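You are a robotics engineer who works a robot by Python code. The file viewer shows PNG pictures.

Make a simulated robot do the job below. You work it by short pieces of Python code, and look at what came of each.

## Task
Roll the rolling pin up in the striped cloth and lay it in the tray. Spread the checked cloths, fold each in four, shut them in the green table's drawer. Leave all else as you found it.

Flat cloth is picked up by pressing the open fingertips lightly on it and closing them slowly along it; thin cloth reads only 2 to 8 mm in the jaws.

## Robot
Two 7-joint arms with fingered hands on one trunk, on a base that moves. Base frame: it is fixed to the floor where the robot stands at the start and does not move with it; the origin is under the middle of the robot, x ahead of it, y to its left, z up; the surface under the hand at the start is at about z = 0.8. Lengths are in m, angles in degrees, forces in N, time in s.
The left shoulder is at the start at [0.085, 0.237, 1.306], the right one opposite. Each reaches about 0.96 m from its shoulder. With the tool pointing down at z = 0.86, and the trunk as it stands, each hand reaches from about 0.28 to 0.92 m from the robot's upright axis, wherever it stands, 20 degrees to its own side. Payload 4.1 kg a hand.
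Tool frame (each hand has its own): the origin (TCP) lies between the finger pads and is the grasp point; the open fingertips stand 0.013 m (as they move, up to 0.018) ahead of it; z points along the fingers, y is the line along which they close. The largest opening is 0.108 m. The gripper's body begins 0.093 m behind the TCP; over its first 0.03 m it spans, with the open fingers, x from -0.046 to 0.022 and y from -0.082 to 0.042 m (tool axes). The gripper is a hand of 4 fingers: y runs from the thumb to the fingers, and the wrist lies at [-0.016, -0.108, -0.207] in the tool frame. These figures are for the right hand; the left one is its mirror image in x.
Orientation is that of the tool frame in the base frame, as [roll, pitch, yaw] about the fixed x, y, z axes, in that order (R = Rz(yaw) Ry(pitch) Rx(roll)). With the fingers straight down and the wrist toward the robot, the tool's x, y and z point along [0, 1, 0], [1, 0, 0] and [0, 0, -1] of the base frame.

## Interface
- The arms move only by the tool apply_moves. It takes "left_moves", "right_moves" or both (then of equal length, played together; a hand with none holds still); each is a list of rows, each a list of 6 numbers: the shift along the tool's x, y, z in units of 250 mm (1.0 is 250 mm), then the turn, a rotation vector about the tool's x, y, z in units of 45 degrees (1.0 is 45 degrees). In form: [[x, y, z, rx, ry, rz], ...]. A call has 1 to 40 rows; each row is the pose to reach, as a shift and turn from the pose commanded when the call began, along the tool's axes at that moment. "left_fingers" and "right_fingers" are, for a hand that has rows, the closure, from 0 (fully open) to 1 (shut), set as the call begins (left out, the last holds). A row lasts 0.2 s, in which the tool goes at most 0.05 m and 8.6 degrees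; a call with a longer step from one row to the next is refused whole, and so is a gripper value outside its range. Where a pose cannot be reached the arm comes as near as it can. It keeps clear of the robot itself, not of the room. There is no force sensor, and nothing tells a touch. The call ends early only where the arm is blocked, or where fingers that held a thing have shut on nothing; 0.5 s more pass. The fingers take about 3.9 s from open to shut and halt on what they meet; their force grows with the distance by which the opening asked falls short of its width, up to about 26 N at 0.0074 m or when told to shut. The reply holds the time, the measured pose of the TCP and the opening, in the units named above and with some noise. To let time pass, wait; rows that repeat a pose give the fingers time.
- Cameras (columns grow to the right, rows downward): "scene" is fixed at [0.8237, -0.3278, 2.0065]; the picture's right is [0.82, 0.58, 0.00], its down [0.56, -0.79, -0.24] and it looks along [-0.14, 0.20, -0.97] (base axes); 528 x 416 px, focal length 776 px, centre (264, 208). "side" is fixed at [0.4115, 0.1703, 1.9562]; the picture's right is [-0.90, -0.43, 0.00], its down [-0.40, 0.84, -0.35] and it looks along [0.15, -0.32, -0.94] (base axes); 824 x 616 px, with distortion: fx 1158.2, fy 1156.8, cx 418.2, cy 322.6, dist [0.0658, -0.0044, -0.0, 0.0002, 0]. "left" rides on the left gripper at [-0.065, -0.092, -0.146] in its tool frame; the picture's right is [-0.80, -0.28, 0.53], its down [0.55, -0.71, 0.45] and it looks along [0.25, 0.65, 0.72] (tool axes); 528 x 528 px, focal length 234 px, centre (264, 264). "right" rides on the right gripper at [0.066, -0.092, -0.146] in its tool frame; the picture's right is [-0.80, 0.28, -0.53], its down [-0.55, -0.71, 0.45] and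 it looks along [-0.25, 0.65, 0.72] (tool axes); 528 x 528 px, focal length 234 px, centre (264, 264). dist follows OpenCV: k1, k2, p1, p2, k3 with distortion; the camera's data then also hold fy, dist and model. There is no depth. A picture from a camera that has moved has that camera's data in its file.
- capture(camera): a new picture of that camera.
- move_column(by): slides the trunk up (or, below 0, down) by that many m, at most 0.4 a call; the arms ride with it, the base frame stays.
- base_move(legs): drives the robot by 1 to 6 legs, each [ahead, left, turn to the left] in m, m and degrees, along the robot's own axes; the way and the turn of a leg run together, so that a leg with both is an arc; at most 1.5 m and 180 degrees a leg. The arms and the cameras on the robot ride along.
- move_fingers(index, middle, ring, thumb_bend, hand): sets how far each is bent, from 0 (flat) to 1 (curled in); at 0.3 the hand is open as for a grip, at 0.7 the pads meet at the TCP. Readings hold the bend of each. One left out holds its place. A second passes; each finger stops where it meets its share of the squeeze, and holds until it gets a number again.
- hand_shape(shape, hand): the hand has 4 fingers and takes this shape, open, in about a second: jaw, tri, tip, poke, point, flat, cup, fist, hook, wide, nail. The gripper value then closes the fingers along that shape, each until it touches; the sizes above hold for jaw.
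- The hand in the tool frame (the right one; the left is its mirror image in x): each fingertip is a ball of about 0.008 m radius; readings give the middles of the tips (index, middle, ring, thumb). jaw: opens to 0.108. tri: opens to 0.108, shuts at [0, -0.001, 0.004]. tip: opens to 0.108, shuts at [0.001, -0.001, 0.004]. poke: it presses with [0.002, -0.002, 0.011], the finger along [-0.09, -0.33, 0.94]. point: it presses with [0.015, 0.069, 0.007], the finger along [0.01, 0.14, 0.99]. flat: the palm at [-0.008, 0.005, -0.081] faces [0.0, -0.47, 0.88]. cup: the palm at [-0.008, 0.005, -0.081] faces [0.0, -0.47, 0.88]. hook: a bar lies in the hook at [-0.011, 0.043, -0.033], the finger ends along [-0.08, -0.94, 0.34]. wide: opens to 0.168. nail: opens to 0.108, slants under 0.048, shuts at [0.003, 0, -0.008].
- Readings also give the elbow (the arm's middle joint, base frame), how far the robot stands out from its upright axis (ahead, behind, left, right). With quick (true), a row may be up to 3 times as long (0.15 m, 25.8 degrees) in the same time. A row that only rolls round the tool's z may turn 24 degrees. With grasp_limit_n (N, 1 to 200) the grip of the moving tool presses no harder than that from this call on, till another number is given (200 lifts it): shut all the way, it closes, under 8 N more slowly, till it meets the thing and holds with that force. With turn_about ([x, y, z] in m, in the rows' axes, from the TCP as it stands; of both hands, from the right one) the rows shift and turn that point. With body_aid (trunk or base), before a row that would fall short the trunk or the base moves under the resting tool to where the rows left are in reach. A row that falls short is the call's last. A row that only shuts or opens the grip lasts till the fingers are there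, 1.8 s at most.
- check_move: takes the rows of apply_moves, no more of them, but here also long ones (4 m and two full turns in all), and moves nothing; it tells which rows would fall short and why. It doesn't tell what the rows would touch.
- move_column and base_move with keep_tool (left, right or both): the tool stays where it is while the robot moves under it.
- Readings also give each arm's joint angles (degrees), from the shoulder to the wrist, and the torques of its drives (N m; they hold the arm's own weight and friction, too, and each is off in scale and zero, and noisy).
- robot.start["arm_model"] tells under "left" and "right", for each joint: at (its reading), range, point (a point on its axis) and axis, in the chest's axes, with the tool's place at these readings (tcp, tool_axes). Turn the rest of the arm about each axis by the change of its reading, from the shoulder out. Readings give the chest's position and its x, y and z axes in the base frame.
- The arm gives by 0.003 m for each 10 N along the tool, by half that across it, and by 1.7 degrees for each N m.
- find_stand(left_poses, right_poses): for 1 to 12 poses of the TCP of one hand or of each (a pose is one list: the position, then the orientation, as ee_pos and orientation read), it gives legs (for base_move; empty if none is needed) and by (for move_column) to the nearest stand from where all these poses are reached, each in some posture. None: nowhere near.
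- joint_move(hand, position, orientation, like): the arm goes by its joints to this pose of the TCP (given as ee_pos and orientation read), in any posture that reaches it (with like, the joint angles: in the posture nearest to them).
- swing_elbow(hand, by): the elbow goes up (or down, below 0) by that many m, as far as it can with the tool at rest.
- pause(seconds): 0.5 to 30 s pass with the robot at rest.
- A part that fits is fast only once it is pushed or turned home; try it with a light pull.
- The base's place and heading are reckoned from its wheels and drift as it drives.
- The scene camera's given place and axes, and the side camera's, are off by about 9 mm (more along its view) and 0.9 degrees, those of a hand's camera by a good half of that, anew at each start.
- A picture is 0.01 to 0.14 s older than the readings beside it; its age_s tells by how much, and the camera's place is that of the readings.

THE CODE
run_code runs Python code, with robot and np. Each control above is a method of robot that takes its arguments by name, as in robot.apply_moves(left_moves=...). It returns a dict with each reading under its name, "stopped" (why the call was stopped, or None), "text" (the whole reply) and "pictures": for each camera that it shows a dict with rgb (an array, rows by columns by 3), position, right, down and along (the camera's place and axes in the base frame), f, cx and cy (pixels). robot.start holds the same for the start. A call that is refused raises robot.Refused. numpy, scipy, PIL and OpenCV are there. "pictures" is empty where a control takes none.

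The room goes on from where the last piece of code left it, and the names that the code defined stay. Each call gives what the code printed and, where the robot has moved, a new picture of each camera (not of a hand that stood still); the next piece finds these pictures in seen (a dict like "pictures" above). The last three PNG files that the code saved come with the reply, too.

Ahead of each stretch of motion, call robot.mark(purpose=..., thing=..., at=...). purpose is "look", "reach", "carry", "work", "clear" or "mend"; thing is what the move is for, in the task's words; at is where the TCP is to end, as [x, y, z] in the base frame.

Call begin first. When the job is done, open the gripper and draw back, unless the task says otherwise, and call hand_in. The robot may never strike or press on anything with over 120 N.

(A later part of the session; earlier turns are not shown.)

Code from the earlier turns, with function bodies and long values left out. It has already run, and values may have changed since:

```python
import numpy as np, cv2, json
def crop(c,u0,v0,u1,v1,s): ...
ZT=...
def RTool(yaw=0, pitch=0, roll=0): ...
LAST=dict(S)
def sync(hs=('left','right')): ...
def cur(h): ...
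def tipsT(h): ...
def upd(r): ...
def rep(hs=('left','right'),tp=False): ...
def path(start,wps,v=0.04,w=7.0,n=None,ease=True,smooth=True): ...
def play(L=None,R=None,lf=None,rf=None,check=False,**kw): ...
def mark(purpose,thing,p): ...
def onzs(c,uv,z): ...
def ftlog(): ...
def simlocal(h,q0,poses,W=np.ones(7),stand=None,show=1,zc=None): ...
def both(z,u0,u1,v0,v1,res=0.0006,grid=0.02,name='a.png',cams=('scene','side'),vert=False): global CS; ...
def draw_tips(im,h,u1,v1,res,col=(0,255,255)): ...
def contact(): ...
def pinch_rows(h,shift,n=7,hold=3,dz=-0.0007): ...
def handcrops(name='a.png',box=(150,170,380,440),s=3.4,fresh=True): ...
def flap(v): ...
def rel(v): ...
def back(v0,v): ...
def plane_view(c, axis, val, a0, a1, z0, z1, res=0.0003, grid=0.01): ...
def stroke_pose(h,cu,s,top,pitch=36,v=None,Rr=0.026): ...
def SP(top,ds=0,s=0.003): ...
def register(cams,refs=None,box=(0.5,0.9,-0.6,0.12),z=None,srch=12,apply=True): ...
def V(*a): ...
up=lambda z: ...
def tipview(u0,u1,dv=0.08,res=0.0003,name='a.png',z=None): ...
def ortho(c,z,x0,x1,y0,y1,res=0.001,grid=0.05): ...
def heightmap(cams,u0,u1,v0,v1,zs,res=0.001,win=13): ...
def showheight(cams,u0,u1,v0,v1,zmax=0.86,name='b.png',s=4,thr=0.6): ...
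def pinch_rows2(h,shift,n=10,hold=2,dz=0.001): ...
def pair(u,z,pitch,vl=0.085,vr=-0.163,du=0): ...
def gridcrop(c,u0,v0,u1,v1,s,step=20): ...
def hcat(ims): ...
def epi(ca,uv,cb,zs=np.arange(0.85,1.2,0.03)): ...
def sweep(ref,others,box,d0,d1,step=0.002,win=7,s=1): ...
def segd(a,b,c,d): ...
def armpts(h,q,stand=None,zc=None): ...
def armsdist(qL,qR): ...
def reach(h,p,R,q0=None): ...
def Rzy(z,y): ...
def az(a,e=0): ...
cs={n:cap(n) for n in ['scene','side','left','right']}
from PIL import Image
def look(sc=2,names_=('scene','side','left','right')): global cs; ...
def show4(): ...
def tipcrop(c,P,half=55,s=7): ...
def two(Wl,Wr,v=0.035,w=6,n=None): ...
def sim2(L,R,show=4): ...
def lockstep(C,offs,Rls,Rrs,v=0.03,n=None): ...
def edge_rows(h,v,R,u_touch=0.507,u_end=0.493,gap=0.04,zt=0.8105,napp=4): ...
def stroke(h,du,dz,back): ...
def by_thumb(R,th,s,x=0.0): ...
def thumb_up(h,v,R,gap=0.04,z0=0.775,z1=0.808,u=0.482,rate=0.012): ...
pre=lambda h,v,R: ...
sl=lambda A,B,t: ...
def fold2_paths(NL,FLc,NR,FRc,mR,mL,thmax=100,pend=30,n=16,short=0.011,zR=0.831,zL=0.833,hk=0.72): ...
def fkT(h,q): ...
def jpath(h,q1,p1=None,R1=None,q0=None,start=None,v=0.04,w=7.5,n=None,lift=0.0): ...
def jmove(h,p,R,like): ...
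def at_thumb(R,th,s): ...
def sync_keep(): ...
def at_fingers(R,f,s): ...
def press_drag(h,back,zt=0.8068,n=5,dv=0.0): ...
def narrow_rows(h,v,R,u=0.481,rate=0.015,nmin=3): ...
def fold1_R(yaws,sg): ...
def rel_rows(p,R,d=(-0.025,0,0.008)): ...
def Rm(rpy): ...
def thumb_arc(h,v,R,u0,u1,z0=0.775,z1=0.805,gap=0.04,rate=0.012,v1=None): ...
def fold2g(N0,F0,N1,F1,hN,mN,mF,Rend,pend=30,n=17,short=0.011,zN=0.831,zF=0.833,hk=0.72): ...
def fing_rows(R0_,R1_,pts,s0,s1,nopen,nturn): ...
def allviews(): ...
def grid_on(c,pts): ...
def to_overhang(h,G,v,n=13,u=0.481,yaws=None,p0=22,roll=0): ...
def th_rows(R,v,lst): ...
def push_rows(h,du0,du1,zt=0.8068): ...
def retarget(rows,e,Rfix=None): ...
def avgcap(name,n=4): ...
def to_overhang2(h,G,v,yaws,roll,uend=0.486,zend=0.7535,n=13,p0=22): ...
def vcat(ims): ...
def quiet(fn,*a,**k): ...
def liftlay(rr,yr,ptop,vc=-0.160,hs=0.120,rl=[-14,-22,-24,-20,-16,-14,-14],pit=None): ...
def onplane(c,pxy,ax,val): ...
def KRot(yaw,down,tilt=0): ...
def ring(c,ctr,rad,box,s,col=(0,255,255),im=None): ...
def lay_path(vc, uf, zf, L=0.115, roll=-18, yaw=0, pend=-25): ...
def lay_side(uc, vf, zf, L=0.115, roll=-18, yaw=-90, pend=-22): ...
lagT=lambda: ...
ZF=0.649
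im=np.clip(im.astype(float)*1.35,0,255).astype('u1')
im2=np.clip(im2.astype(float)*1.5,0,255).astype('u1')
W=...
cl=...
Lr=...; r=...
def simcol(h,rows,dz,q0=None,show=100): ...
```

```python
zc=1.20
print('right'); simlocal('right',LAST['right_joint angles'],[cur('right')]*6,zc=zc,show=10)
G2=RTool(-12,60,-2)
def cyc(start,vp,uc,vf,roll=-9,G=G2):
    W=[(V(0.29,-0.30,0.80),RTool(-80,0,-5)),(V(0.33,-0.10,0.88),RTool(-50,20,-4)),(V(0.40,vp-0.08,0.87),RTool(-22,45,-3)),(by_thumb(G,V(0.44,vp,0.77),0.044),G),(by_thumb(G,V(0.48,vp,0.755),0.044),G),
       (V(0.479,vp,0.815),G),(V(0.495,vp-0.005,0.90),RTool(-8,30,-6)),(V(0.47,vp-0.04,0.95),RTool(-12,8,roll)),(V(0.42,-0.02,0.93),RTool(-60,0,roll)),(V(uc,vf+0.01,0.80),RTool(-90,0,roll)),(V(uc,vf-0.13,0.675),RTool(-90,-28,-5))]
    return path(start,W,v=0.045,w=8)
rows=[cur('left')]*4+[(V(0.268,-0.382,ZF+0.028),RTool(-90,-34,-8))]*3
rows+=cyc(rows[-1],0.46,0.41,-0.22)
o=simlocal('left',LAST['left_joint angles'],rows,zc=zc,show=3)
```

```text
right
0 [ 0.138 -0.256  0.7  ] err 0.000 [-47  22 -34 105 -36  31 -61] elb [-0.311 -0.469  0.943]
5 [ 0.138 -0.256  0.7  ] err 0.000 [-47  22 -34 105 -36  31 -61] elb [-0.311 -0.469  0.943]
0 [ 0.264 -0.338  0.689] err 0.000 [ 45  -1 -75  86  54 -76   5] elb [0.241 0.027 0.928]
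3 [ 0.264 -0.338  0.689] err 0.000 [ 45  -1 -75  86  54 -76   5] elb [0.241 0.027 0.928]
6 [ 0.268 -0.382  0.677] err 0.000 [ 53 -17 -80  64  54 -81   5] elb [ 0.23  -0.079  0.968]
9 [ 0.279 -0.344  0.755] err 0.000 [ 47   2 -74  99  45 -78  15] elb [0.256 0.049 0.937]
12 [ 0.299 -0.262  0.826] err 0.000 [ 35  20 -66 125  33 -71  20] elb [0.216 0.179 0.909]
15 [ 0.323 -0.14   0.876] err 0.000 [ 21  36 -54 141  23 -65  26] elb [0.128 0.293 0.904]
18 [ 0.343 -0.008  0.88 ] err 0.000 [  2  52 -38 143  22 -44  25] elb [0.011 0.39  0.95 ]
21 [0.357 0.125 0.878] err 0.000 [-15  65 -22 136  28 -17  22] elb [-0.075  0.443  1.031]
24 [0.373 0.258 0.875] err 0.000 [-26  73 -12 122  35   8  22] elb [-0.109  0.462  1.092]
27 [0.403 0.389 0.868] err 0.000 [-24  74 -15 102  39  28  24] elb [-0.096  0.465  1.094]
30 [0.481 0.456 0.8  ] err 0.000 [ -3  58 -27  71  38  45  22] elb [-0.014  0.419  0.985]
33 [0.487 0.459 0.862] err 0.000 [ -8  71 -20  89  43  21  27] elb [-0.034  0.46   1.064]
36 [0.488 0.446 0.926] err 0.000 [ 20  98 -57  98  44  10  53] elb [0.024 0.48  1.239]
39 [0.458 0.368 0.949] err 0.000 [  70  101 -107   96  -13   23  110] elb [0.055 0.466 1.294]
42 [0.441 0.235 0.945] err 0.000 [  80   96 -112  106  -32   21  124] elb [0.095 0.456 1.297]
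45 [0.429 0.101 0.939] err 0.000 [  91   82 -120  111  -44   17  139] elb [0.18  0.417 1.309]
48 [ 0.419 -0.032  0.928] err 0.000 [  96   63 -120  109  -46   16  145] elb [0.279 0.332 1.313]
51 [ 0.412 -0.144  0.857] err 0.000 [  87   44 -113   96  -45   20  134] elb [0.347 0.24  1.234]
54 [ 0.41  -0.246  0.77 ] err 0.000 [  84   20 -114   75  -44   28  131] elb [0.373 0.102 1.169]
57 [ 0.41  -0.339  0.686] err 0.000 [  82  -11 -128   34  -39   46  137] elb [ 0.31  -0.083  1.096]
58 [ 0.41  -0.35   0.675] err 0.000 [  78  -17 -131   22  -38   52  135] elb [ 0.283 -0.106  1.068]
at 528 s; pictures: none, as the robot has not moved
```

```python
mark('carry','orange checked cloth',V(0.268,-0.382,ZF+0.028))
r=upd(robot.move_column(by=-0.12,keep_tool='both')); print(r['stopped']); print(r['text'][:200]); sync(); rep(tp=True)
Lr=path(cur('left'),W,v=0.014,w=4); print(len(Lr))
sim2(Lr,None,show=2)
r=play(Lr,None,check=True)
if 'every row is in reach' in r['text']:
    r=play(Lr,None); print(r['stopped']); rep(('left',),tp=True)
look(); cl=avgcap('left')
Image.fromarray(hcat([crop(cl,150,220,450,528,3),ortho(cl,ZF+0.008,0.16,0.40,-0.49,-0.21,0.0003,0.02)])).save('c.png')
```

```text
None
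t: 530.1
left_ee_pos: [0.108, -0.4221, 0.6898]
left_orientation: [-159.3, 13.0, -18.2]
left_finger_gap: 0.0
left_shape: jaw
left_bend: [0.71, 0.71, 0.72, 0.7]
left_fingertips: [[-0.0088, 0.0023, 0.004
t 530.1 stand [-0.098 -0.138 -0.163] chest z 1.1816
left p [ 0.2645 -0.3386  0.6898] err mm [0. 0. 0.] deg [0. 0. 0.] gap 0.0 bend [0.71, 0.71, 0.72, 0.7] elb [0.248 0.029 0.913]
   q [45.7, -1.4, -74.3, 88.7, 53.8, -78.3, 7.0] tq [17.19, -6.51, 5.7, 6.13, -0.7, 0.62, 0.03]
   tips [[-0.0088, 0.0023, 0.004], [0.0101, 0.002, 0.0047], [0.0271, 0.0008, 0.0], [-0.0001, -0.0131, 0.0035]] z [0.6873 0.6826 0.6834 0.6911]
right p [ 0.1402 -0.2569  0.7002] err mm [0. 0. 0.] deg [0. 0. 0.] gap 0.0101 bend [0.62, 0.7, 0.7, 0.66] elb [-0.312 -0.476  0.935]
   q [-48.8, 23.3, -33.9, 108.9, -35.6, 29.6, -60.9] tq [-7.43, 2.33, -1.53, 5.9, -0.7, 2.28, 0.08]
   tips [[0.0098, 0.0191, 0.0054], [-0.0108, 0.0074, 0.0047], [-0.0271, 0.0064, -0.0001], [0.0006, -0.0099, 0.003]] z [0.6896 0.7101 0.7269 0.6991]
7
0 [ 0.265 -0.34   0.697] err 0.000 [ 47  -1 -74  89  54 -80   7] elb [0.249 0.024 0.918]
2 [ 0.268 -0.359  0.709] err 0.000 [ 51  -7 -75  83  55 -83   9] elb [ 0.255 -0.015  0.938]
4 [ 0.268 -0.377  0.691] err 0.000 [ 53 -13 -78  73  55 -84   8] elb [ 0.246 -0.055  0.95 ]
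6 [ 0.268 -0.382  0.677] err 0.000 [ 54 -16 -79  67  55 -83   6] elb [ 0.238 -0.075  0.954]
min arm dist 0.214
every row is in reach
left fingertips at the last pose, as now bent (base frame): [[0.085, -0.459, 0.673], [0.103, -0.465, 0.67], [0.119, -0.472, 0.672], [0.099, -0.451, 0.68]]
None
t 532.2 stand [-0.098 -0.138 -0.163] chest z 1.1808
left p [ 0.2681 -0.382   0.6768] err mm [ 0.1  0.  -0.2] deg [0.  0.1 0. ] gap 0.0 bend [0.71, 0.71, 0.72, 0.7] elb [ 0.272 -0.075  0.995]
   q [63.9, -14.2, -89.4, 69.1, 67.4, -73.8, 12.4] tq [17.85, -3.67, 7.45, 2.87, -0.79, 0.34, 0.02]
   tips [[-0.0088, 0.0023, 0.004], [0.0101, 0.002, 0.0047], [0.0271, 0.0008, 0.0], [-0.0001, -0.0131, 0.0035]] z [0.6733 0.6706 0.6732 0.6813]
at 532 s; pictures: scene, left, side, c.png
```

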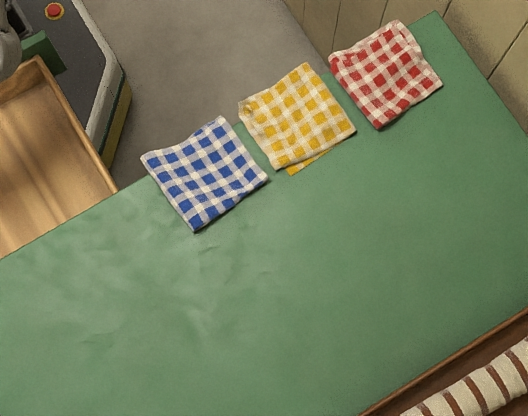

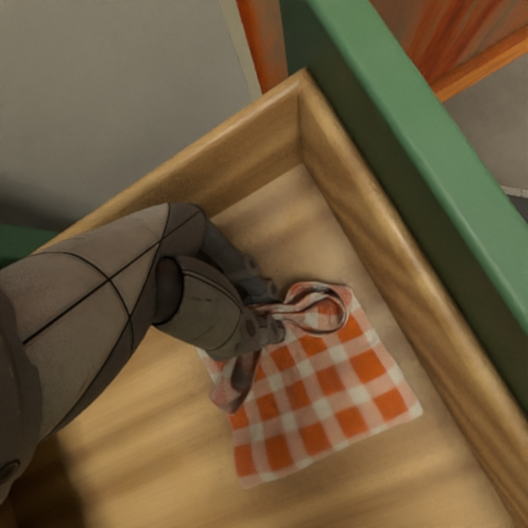

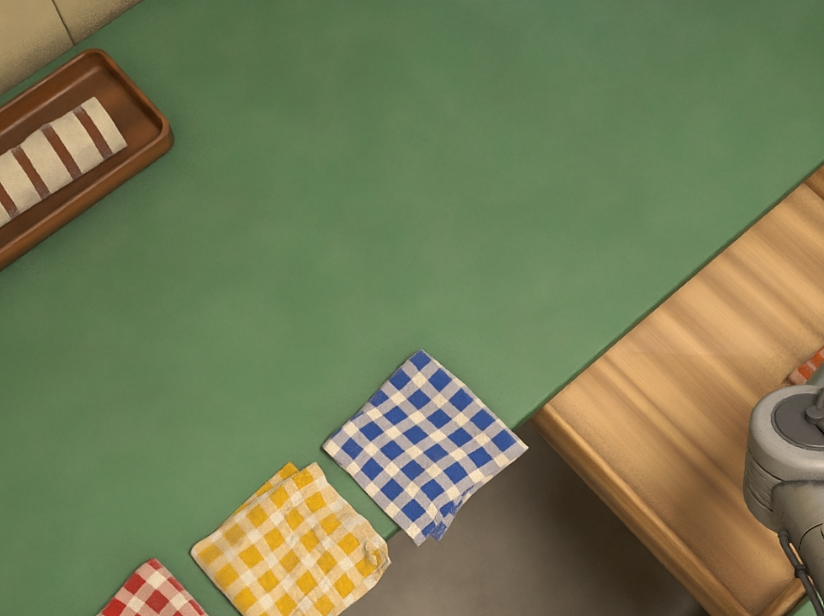

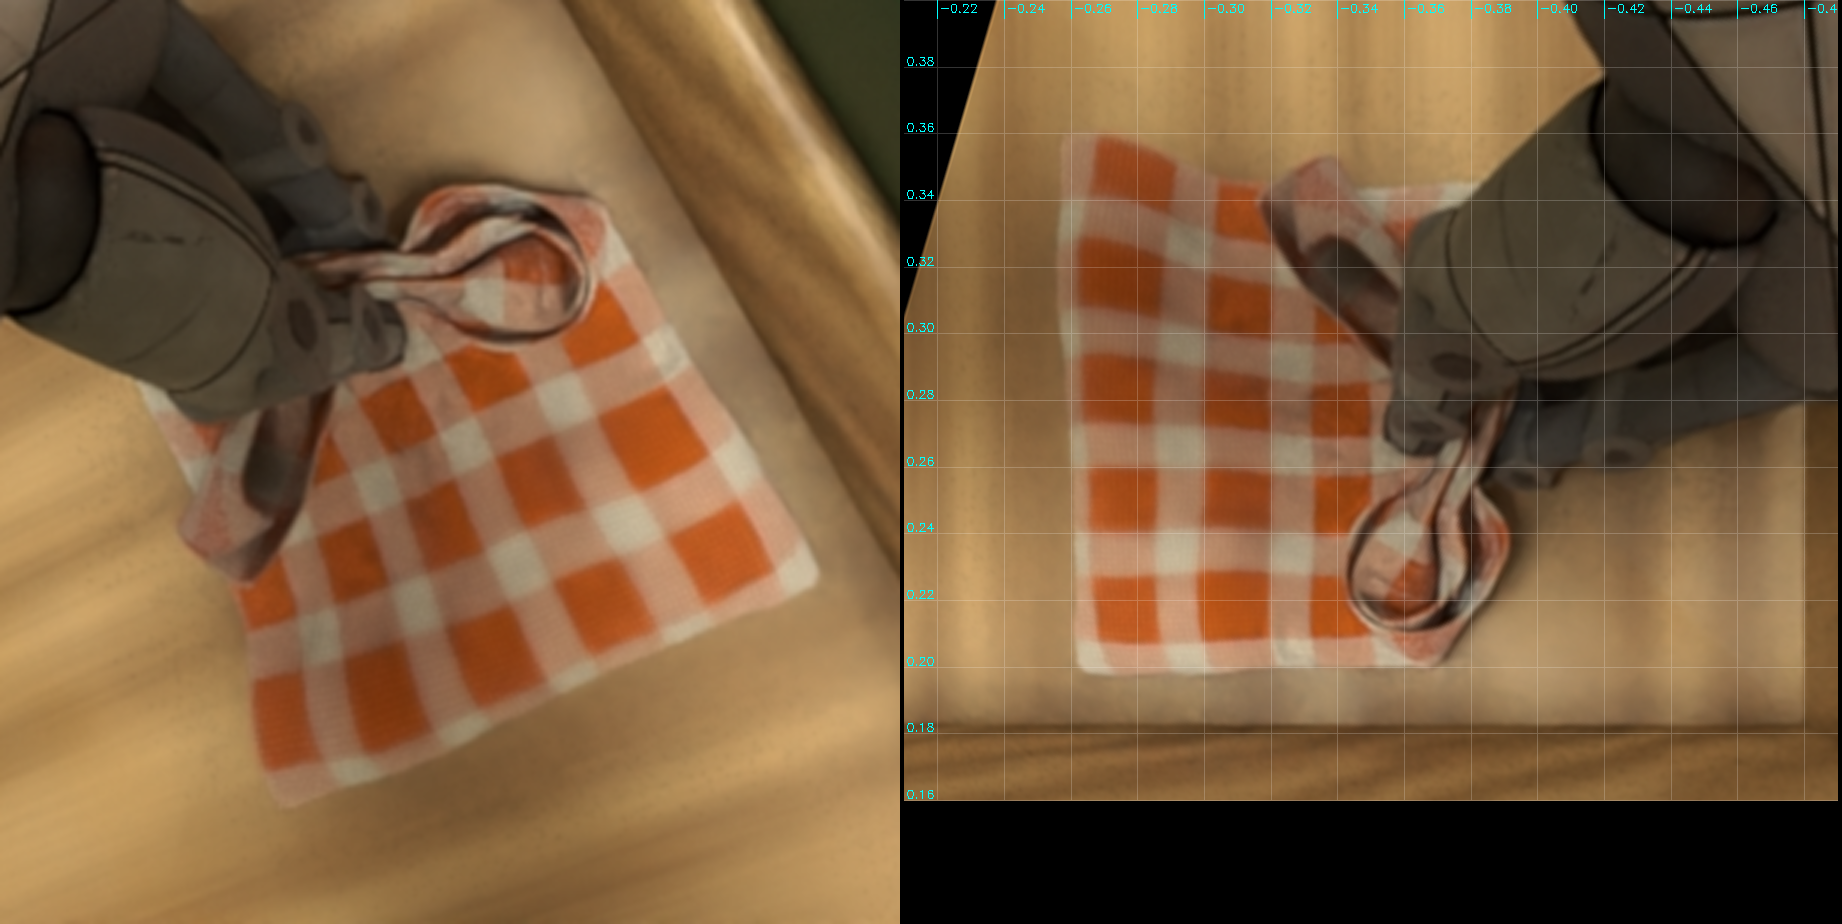

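```python
def thumb_rows(R0_,R1_,pts,s0,s1,nturn,rate=0.014):
    rows=[]
    for k,t_ in enumerate(pts):
        s=min(s1,s0+rate*0.2*(k+1)); Rk=sl(R0_,R1_,min(1,(k+1.0)/nturn)); rows.append((by_thumb(Rk,V(*t_),s),Rk))
    return rows
pl,Rl_=cur('left'); th0=tipsT('left')[3]; print(th0)
R1=RTool(-90,6,-4)
pts_=[(0.268,-0.374,0.680),(0.269,-0.377,0.679),(0.271,-0.381,0.677),(0.274,-0.385,0.675),(0.278,-0.389,0.673),(0.283,-0.392,0.671)]
Lr=thumb_rows(Rl_,R1,pts_,0.009,0.0225,6)
for k,(p,R_) in enumerate(Lr):
    s=min(0.0225,0.009+0.0028*(k+1)); print(k,np.round(p,3),'fing',np.round(p+R_[:,1]*s+R_[:,2]*0.004,3),'joint',np.round(p+R_@V(0,0.055,-0.05),3))
r=play(Lr,None,check=True)
if 'every row is in reach' in r['text']:
    mark('clear','orange checked cloth',Lr[-1][0])
    r=play(Lr,None,lf=0.73); print(r['stopped']); rep(('left',),tp=True)
    look(); cl=avgcap('left')
    Image.fromarray(hcat([crop(cl,150,220,450,528,3),ortho(cl,ZF+0.014,0.16,0.40,-0.49,-0.21,0.0003,0.02)])).save('c.png')
```

```text
[ 0.2676 -0.3692  0.6813]
0 [ 0.268 -0.386  0.677] fing [ 0.268 -0.395  0.668] joint [ 0.275 -0.457  0.696]
1 [ 0.269 -0.392  0.677] fing [ 0.269 -0.404  0.668] joint [ 0.276 -0.461  0.704]
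2 [ 0.271 -0.399  0.676] fing [ 0.271 -0.415  0.668] joint [ 0.277 -0.464  0.711]
3 [ 0.274 -0.405  0.675] fing [ 0.274 -0.425  0.669] joint [ 0.279 -0.466  0.718]
4 [ 0.278 -0.412  0.676] fing [ 0.278 -0.434  0.671] joint [ 0.283 -0.467  0.725]
5 [ 0.283 -0.414  0.676] fing [ 0.283 -0.437  0.675] joint [ 0.287 -0.464  0.732]
every row is in reach
left fingertips at the last pose, as now bent (base frame): [[0.086, -0.497, 0.672], [0.103, -0.505, 0.67], [0.12, -0.51, 0.674], [0.1, -0.487, 0.67]]
None
t 534.0 stand [-0.098 -0.139 -0.163] chest z 1.1812
left p [ 0.2827 -0.4139  0.6764] err mm [-0.5  0.1  0.1] deg [-0.2  0.2  0.1] gap 0.0278 bend [0.59, 0.59, 0.6, 0.6] elb [0.285 0.049 0.948]
   q [54.0, 3.3, -92.2, 87.8, 44.3, -35.0, 16.5] tq [19.04, -4.15, 7.87, 4.81, -0.94, 0.85, 0.09]
   tips [[-0.0091, 0.022, 0.0054], [0.0103, 0.022, 0.0035], [0.0267, 0.0223, 0.0001], [0.0005, -0.0232, 0.0031]] z [0.6741 0.6745 0.6767 0.6708]
at 534 s; pictures: scene, left, side, c.png
```

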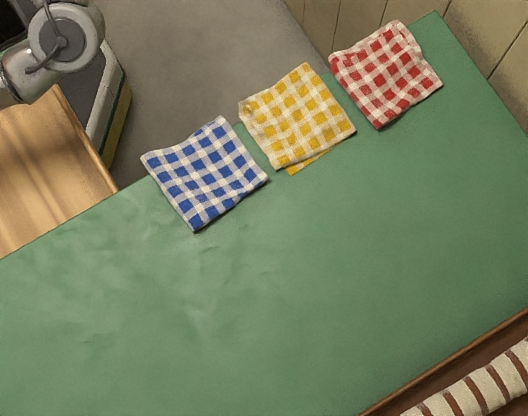

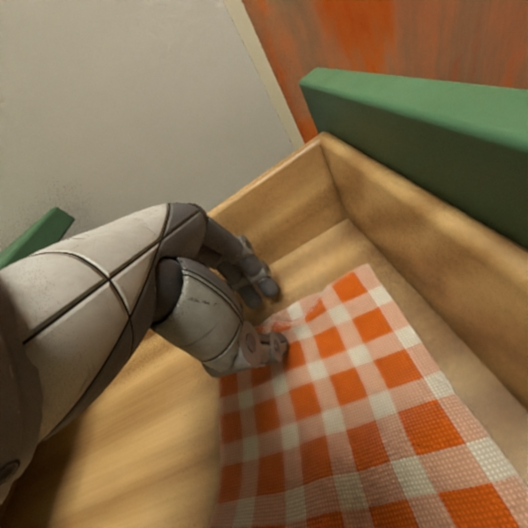

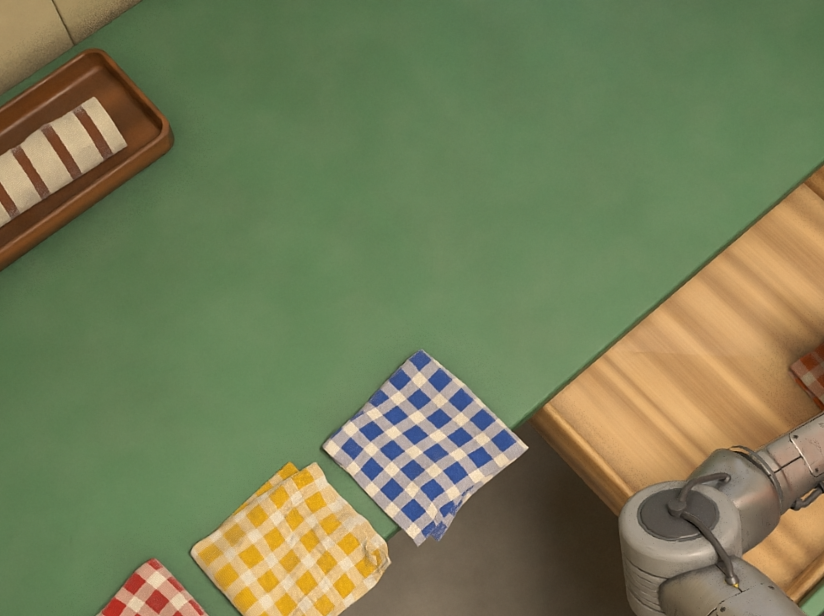

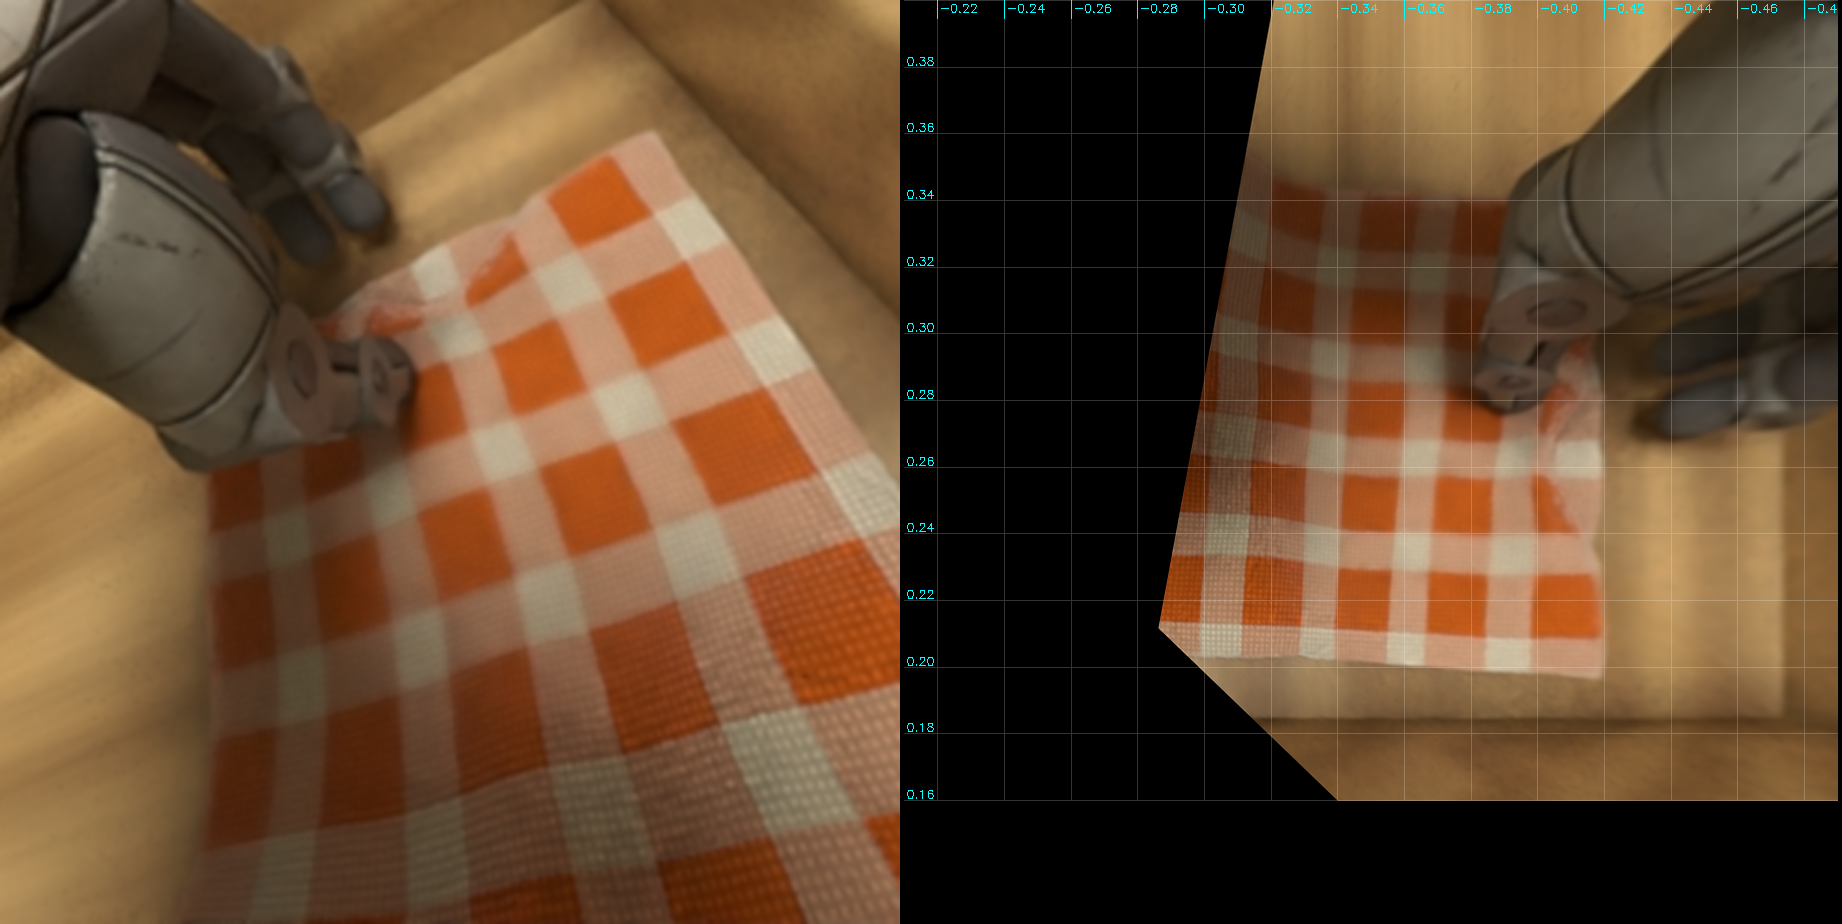

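```python
pl,Rl_=cur('left')
G3=RTool(-15,60,-2); vB=0.124
W1=[(pl+V(0.001,0.002,0.02),Rl_),(V(0.30,-0.385,0.745),RTool(-84,6,-4)),(V(0.32,-0.33,0.795),RTool(-74,8,-4))]
L1=path(cur('left'),W1,v=0.035,w=7)
W2=[(V(0.36,-0.13,0.865),RTool(-48,24,-4)),(V(0.405,0.06,0.865),RTool(-25,46,-3)),(by_thumb(RTool(-18,56,-2),V(0.425,vB,0.785),0.046),RTool(-18,56,-2)),(by_thumb(G3,V(0.442,vB,0.755),0.046),G3),(by_thumb(G3,V(0.479,vB,0.753),0.046),G3)]
L2=path(L1[-1],W2,v=0.04,w=7)
sim2(L1+L2,None,show=3)
r=play(L1+L2,None,check=True)
if 'every row is in reach' in r['text']:
    mark('reach','blue checked cloth',L2[-1][0])
    r=play(L1,None); print(r['stopped']); rep(('left',))
    look(); cl=avgcap('left')
    Image.fromarray(hcat([crop(cl,228,150,478,400,3),ortho(cl,ZF+0.012,0.16,0.40,-0.49,-0.21,0.0003,0.02)])).save('c.png')
```

```text
0 [ 0.284 -0.412  0.694] err 0.000 [ 56   5 -91  90  45 -37  17] elb [0.291 0.051 0.958]
3 [ 0.31  -0.359  0.773] err 0.000 [ 54  15 -84 107  36 -48  31] elb [0.299 0.118 0.965]
6 [ 0.323 -0.311  0.805] err 0.000 [ 50  22 -80 117  29 -53  38] elb [0.287 0.17  0.959]
9 [ 0.344 -0.207  0.852] err 0.000 [ 39  37 -72 132  15 -54  45] elb [0.225 0.277 0.945]
12 [ 0.367 -0.094  0.865] err 0.000 [ 20  49 -60 137  -1 -44  50] elb [0.112 0.362 0.935]
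15 [0.391 0.02  0.865] err 0.000 [ -4  49 -38 131 -19 -24  56] elb [-0.029  0.376  0.913]
18 [0.44  0.113 0.834] err 0.000 [-14  28 -16 113 -29   2  53] elb [-0.099  0.272  0.844]
21 [0.499 0.119 0.794] err 0.000 [ -8  14  -8  97 -30  14  44] elb [-0.055  0.19   0.808]
min arm dist 0.245
every row is in reach
left fingertips at the last pose, as now bent (base frame): [[0.51, -0.109, 0.808], [0.521, -0.094, 0.808], [0.53, -0.079, 0.81], [0.497, -0.087, 0.77]]
None
t 535.7 stand [-0.098 -0.139 -0.163] chest z 1.1812
left p [ 0.3202 -0.3292  0.7942] err mm [ 0.2  0.8 -0.8] deg [-0.2  0.1 -0.1] gap 0.0278 bend [0.59, 0.59, 0.6, 0.6] elb [0.292 0.151 0.957]
   q [51.3, 18.6, -80.7, 113.5, 31.5, -52.5, 34.9] tq [19.77, 0.1, 7.69, 5.05, -1.25, 0.68, 0.16]
at 536 s; pictures: scene, left, side, c.png
```

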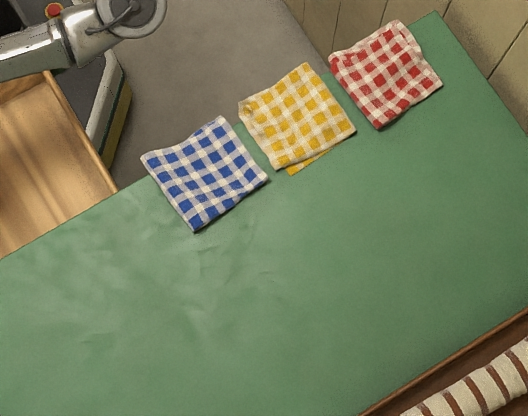

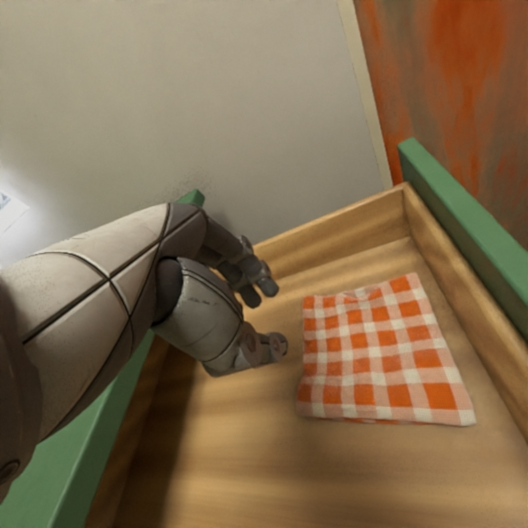

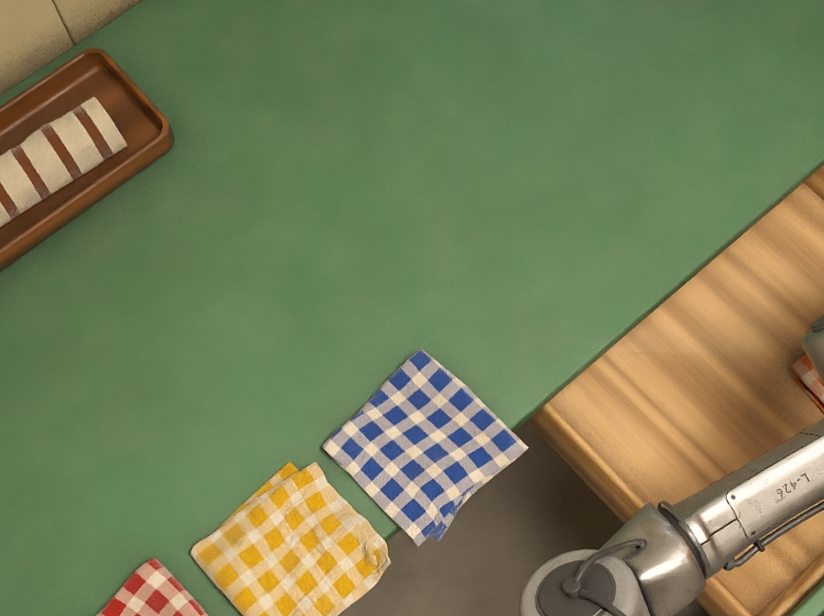

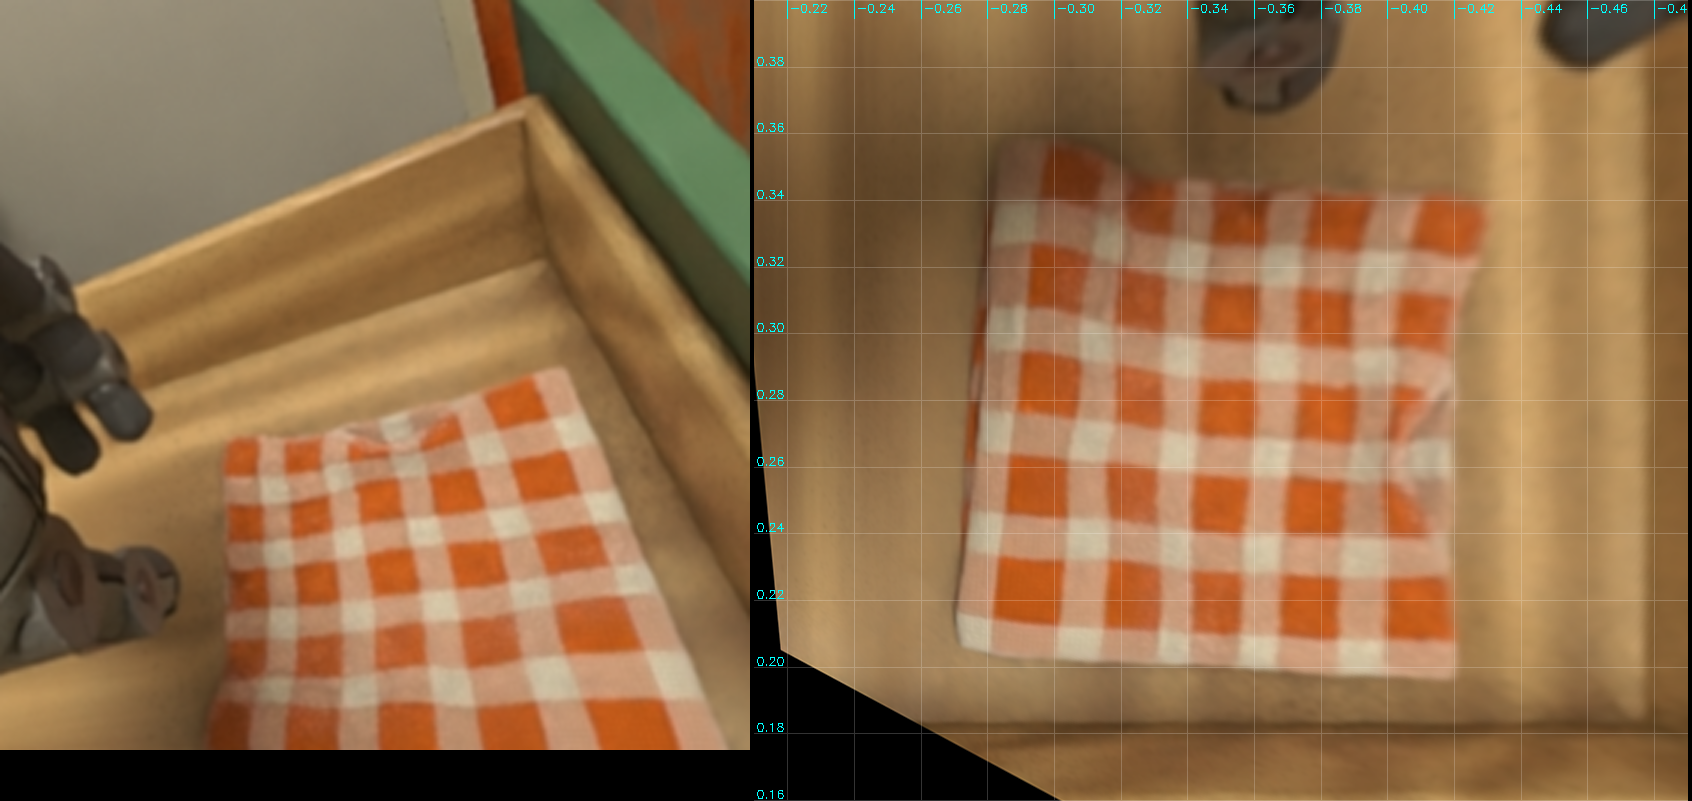

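```python
r=play(L2,None,lf=0.30); print(r['stopped']); rep(('left',),tp=True)
look(); cl=avgcap('left')
Image.fromarray(hcat([plane_view(cl,'u',0.47,0.02,0.24,0.73,0.85,0.00022),np.array(tipcrop(cs['scene'],tipsT('left'),half=45,s=8))])).save('a.png')
both(ZT+0.004,0.42,0.66,0.0,0.58,res=0.0006,grid=0.02,name='b.png')
```

```text
None
t 539.4 stand [-0.098 -0.138 -0.163] chest z 1.1812
left p [0.4986 0.1192 0.792 ] err mm [-0.2  0.4 -2.3] deg [-0.2  0.1 -0.2] gap 0.0798 bend [0.42, 0.42, 0.42, 0.4] elb [-0.056  0.197  0.809]
   q [-8.5, 15.0, -10.2, 97.9, -23.7, 12.6, 38.5] tq [8.43, 4.17, 2.08, 9.76, -0.7, 0.97, 0.02]
   tips [[-0.0092, 0.045, 0.0052], [0.0098, 0.0452, 0.0038], [0.0276, 0.0461, -0.0001], [0.0049, -0.0465, 0.0029]] z [0.8286 0.829  0.8314 0.7502]
at 539 s; pictures: scene, left, side, a.png, b.png
```

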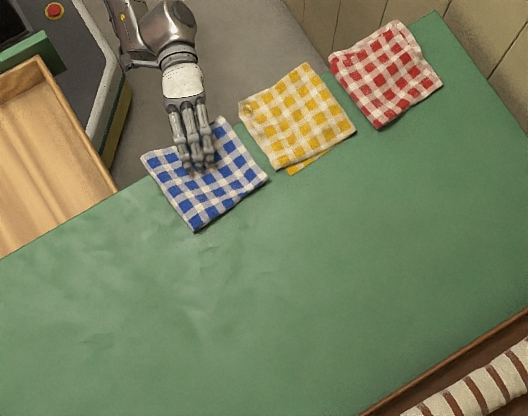

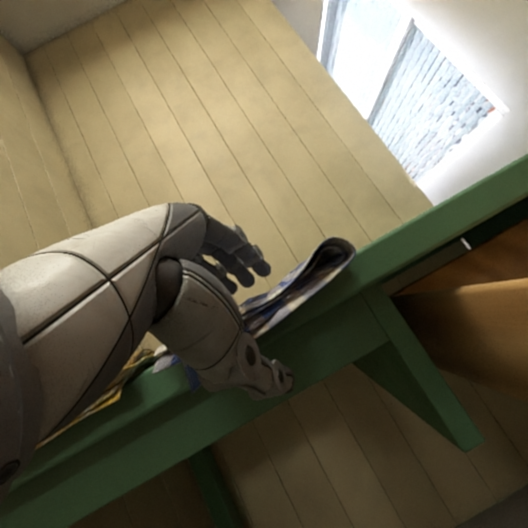

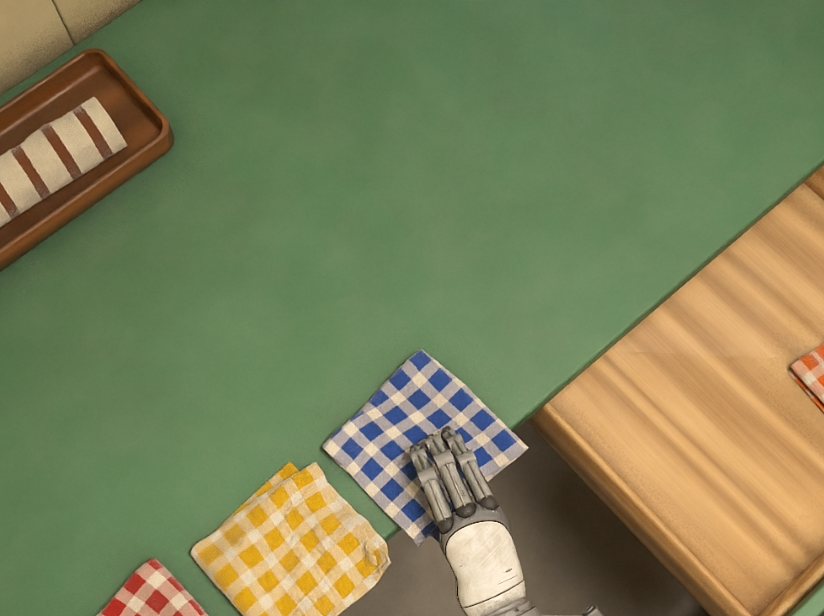

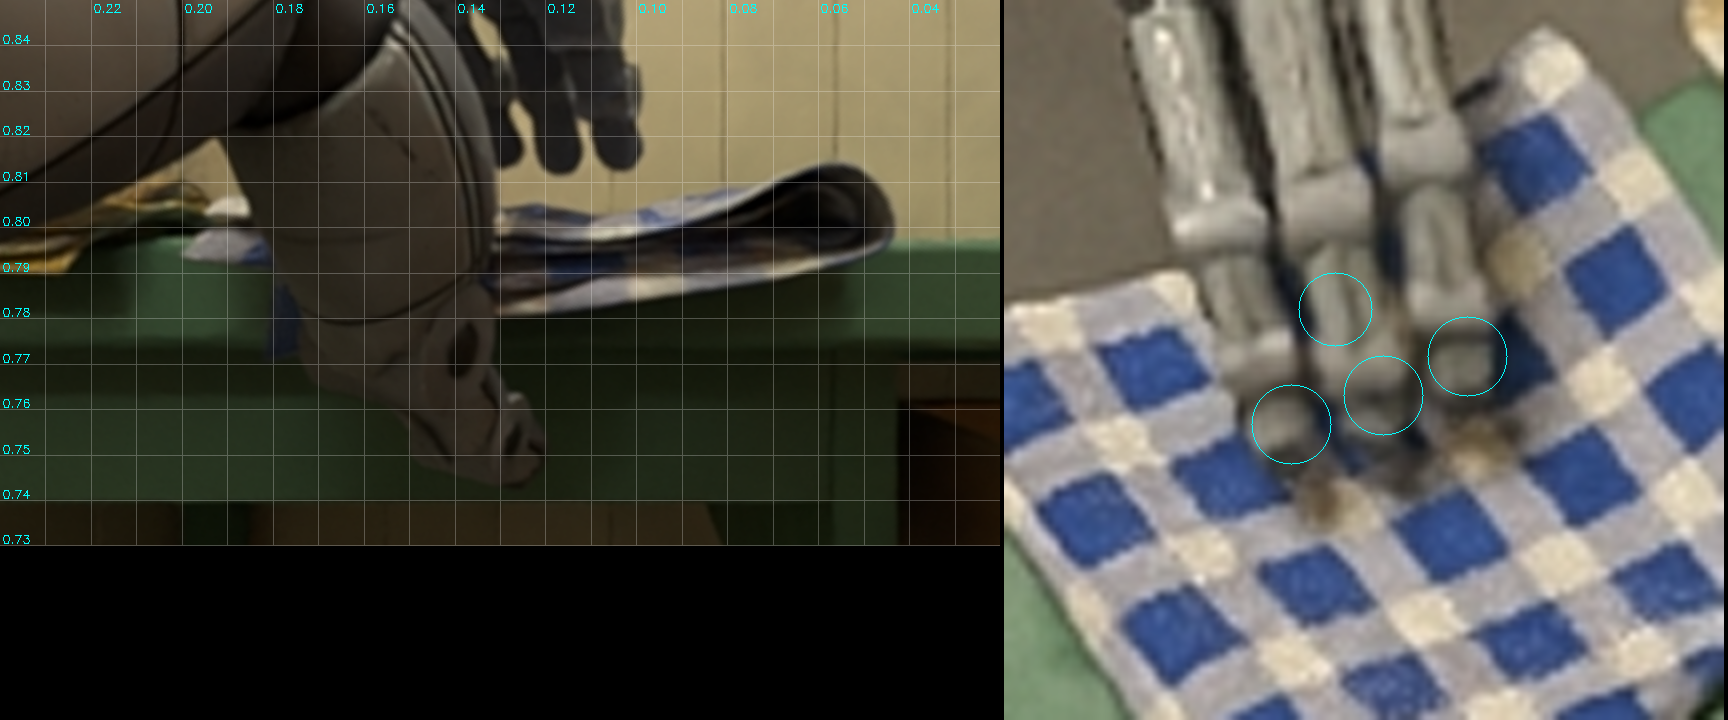

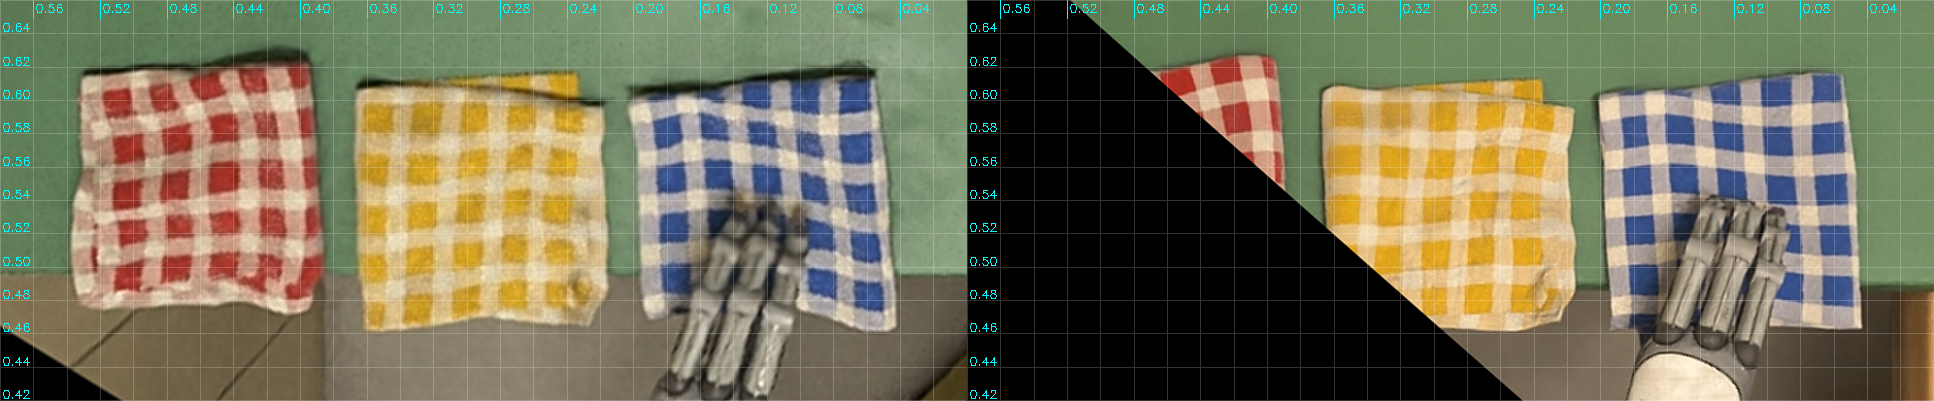

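```python
Lr=thumb_arc('left',vB,G3,0.480,0.4795,z0=0.754,z1=0.809,gap=0.078,rate=0.0115)
mark('reach','blue checked cloth',Lr[-1][0])
r=play(Lr,None,lf=1,grasp_limit_n=7); print(r['stopped']); rep(('left',),tp=True)
look()
Image.fromarray(crop(cs['left'],120,200,420,440,3)).save('c.png')
both(ZT+0.004,0.42,0.66,0.0,0.28,res=0.0004,grid=0.02,name='b.png')
```

```text
None
t 544.7 stand [-0.098 -0.139 -0.163] chest z 1.1812
left p [0.4801 0.1243 0.813 ] err mm [ 0.1  0.3 -2.7] deg [-0.2 -0.  -0.2] gap 0.0 bend [0.7, 0.7, 0.72, 0.7] elb [-0.074  0.21   0.815]
   q [-11.1, 17.2, -10.7, 103.5, -23.9, 9.9, 40.4] tq [5.58, 4.84, 2.74, 8.35, -0.6, 0.82, 0.12]
   tips [[-0.0094, 0.0016, 0.0045], [0.0105, 0.0045, 0.0055], [0.0273, 0.0008, -0.0001], [0.0014, -0.0133, 0.0041]] z [0.8123 0.8139 0.8132 0.7994]
at 545 s; pictures: scene, left, side, c.png, b.png
```

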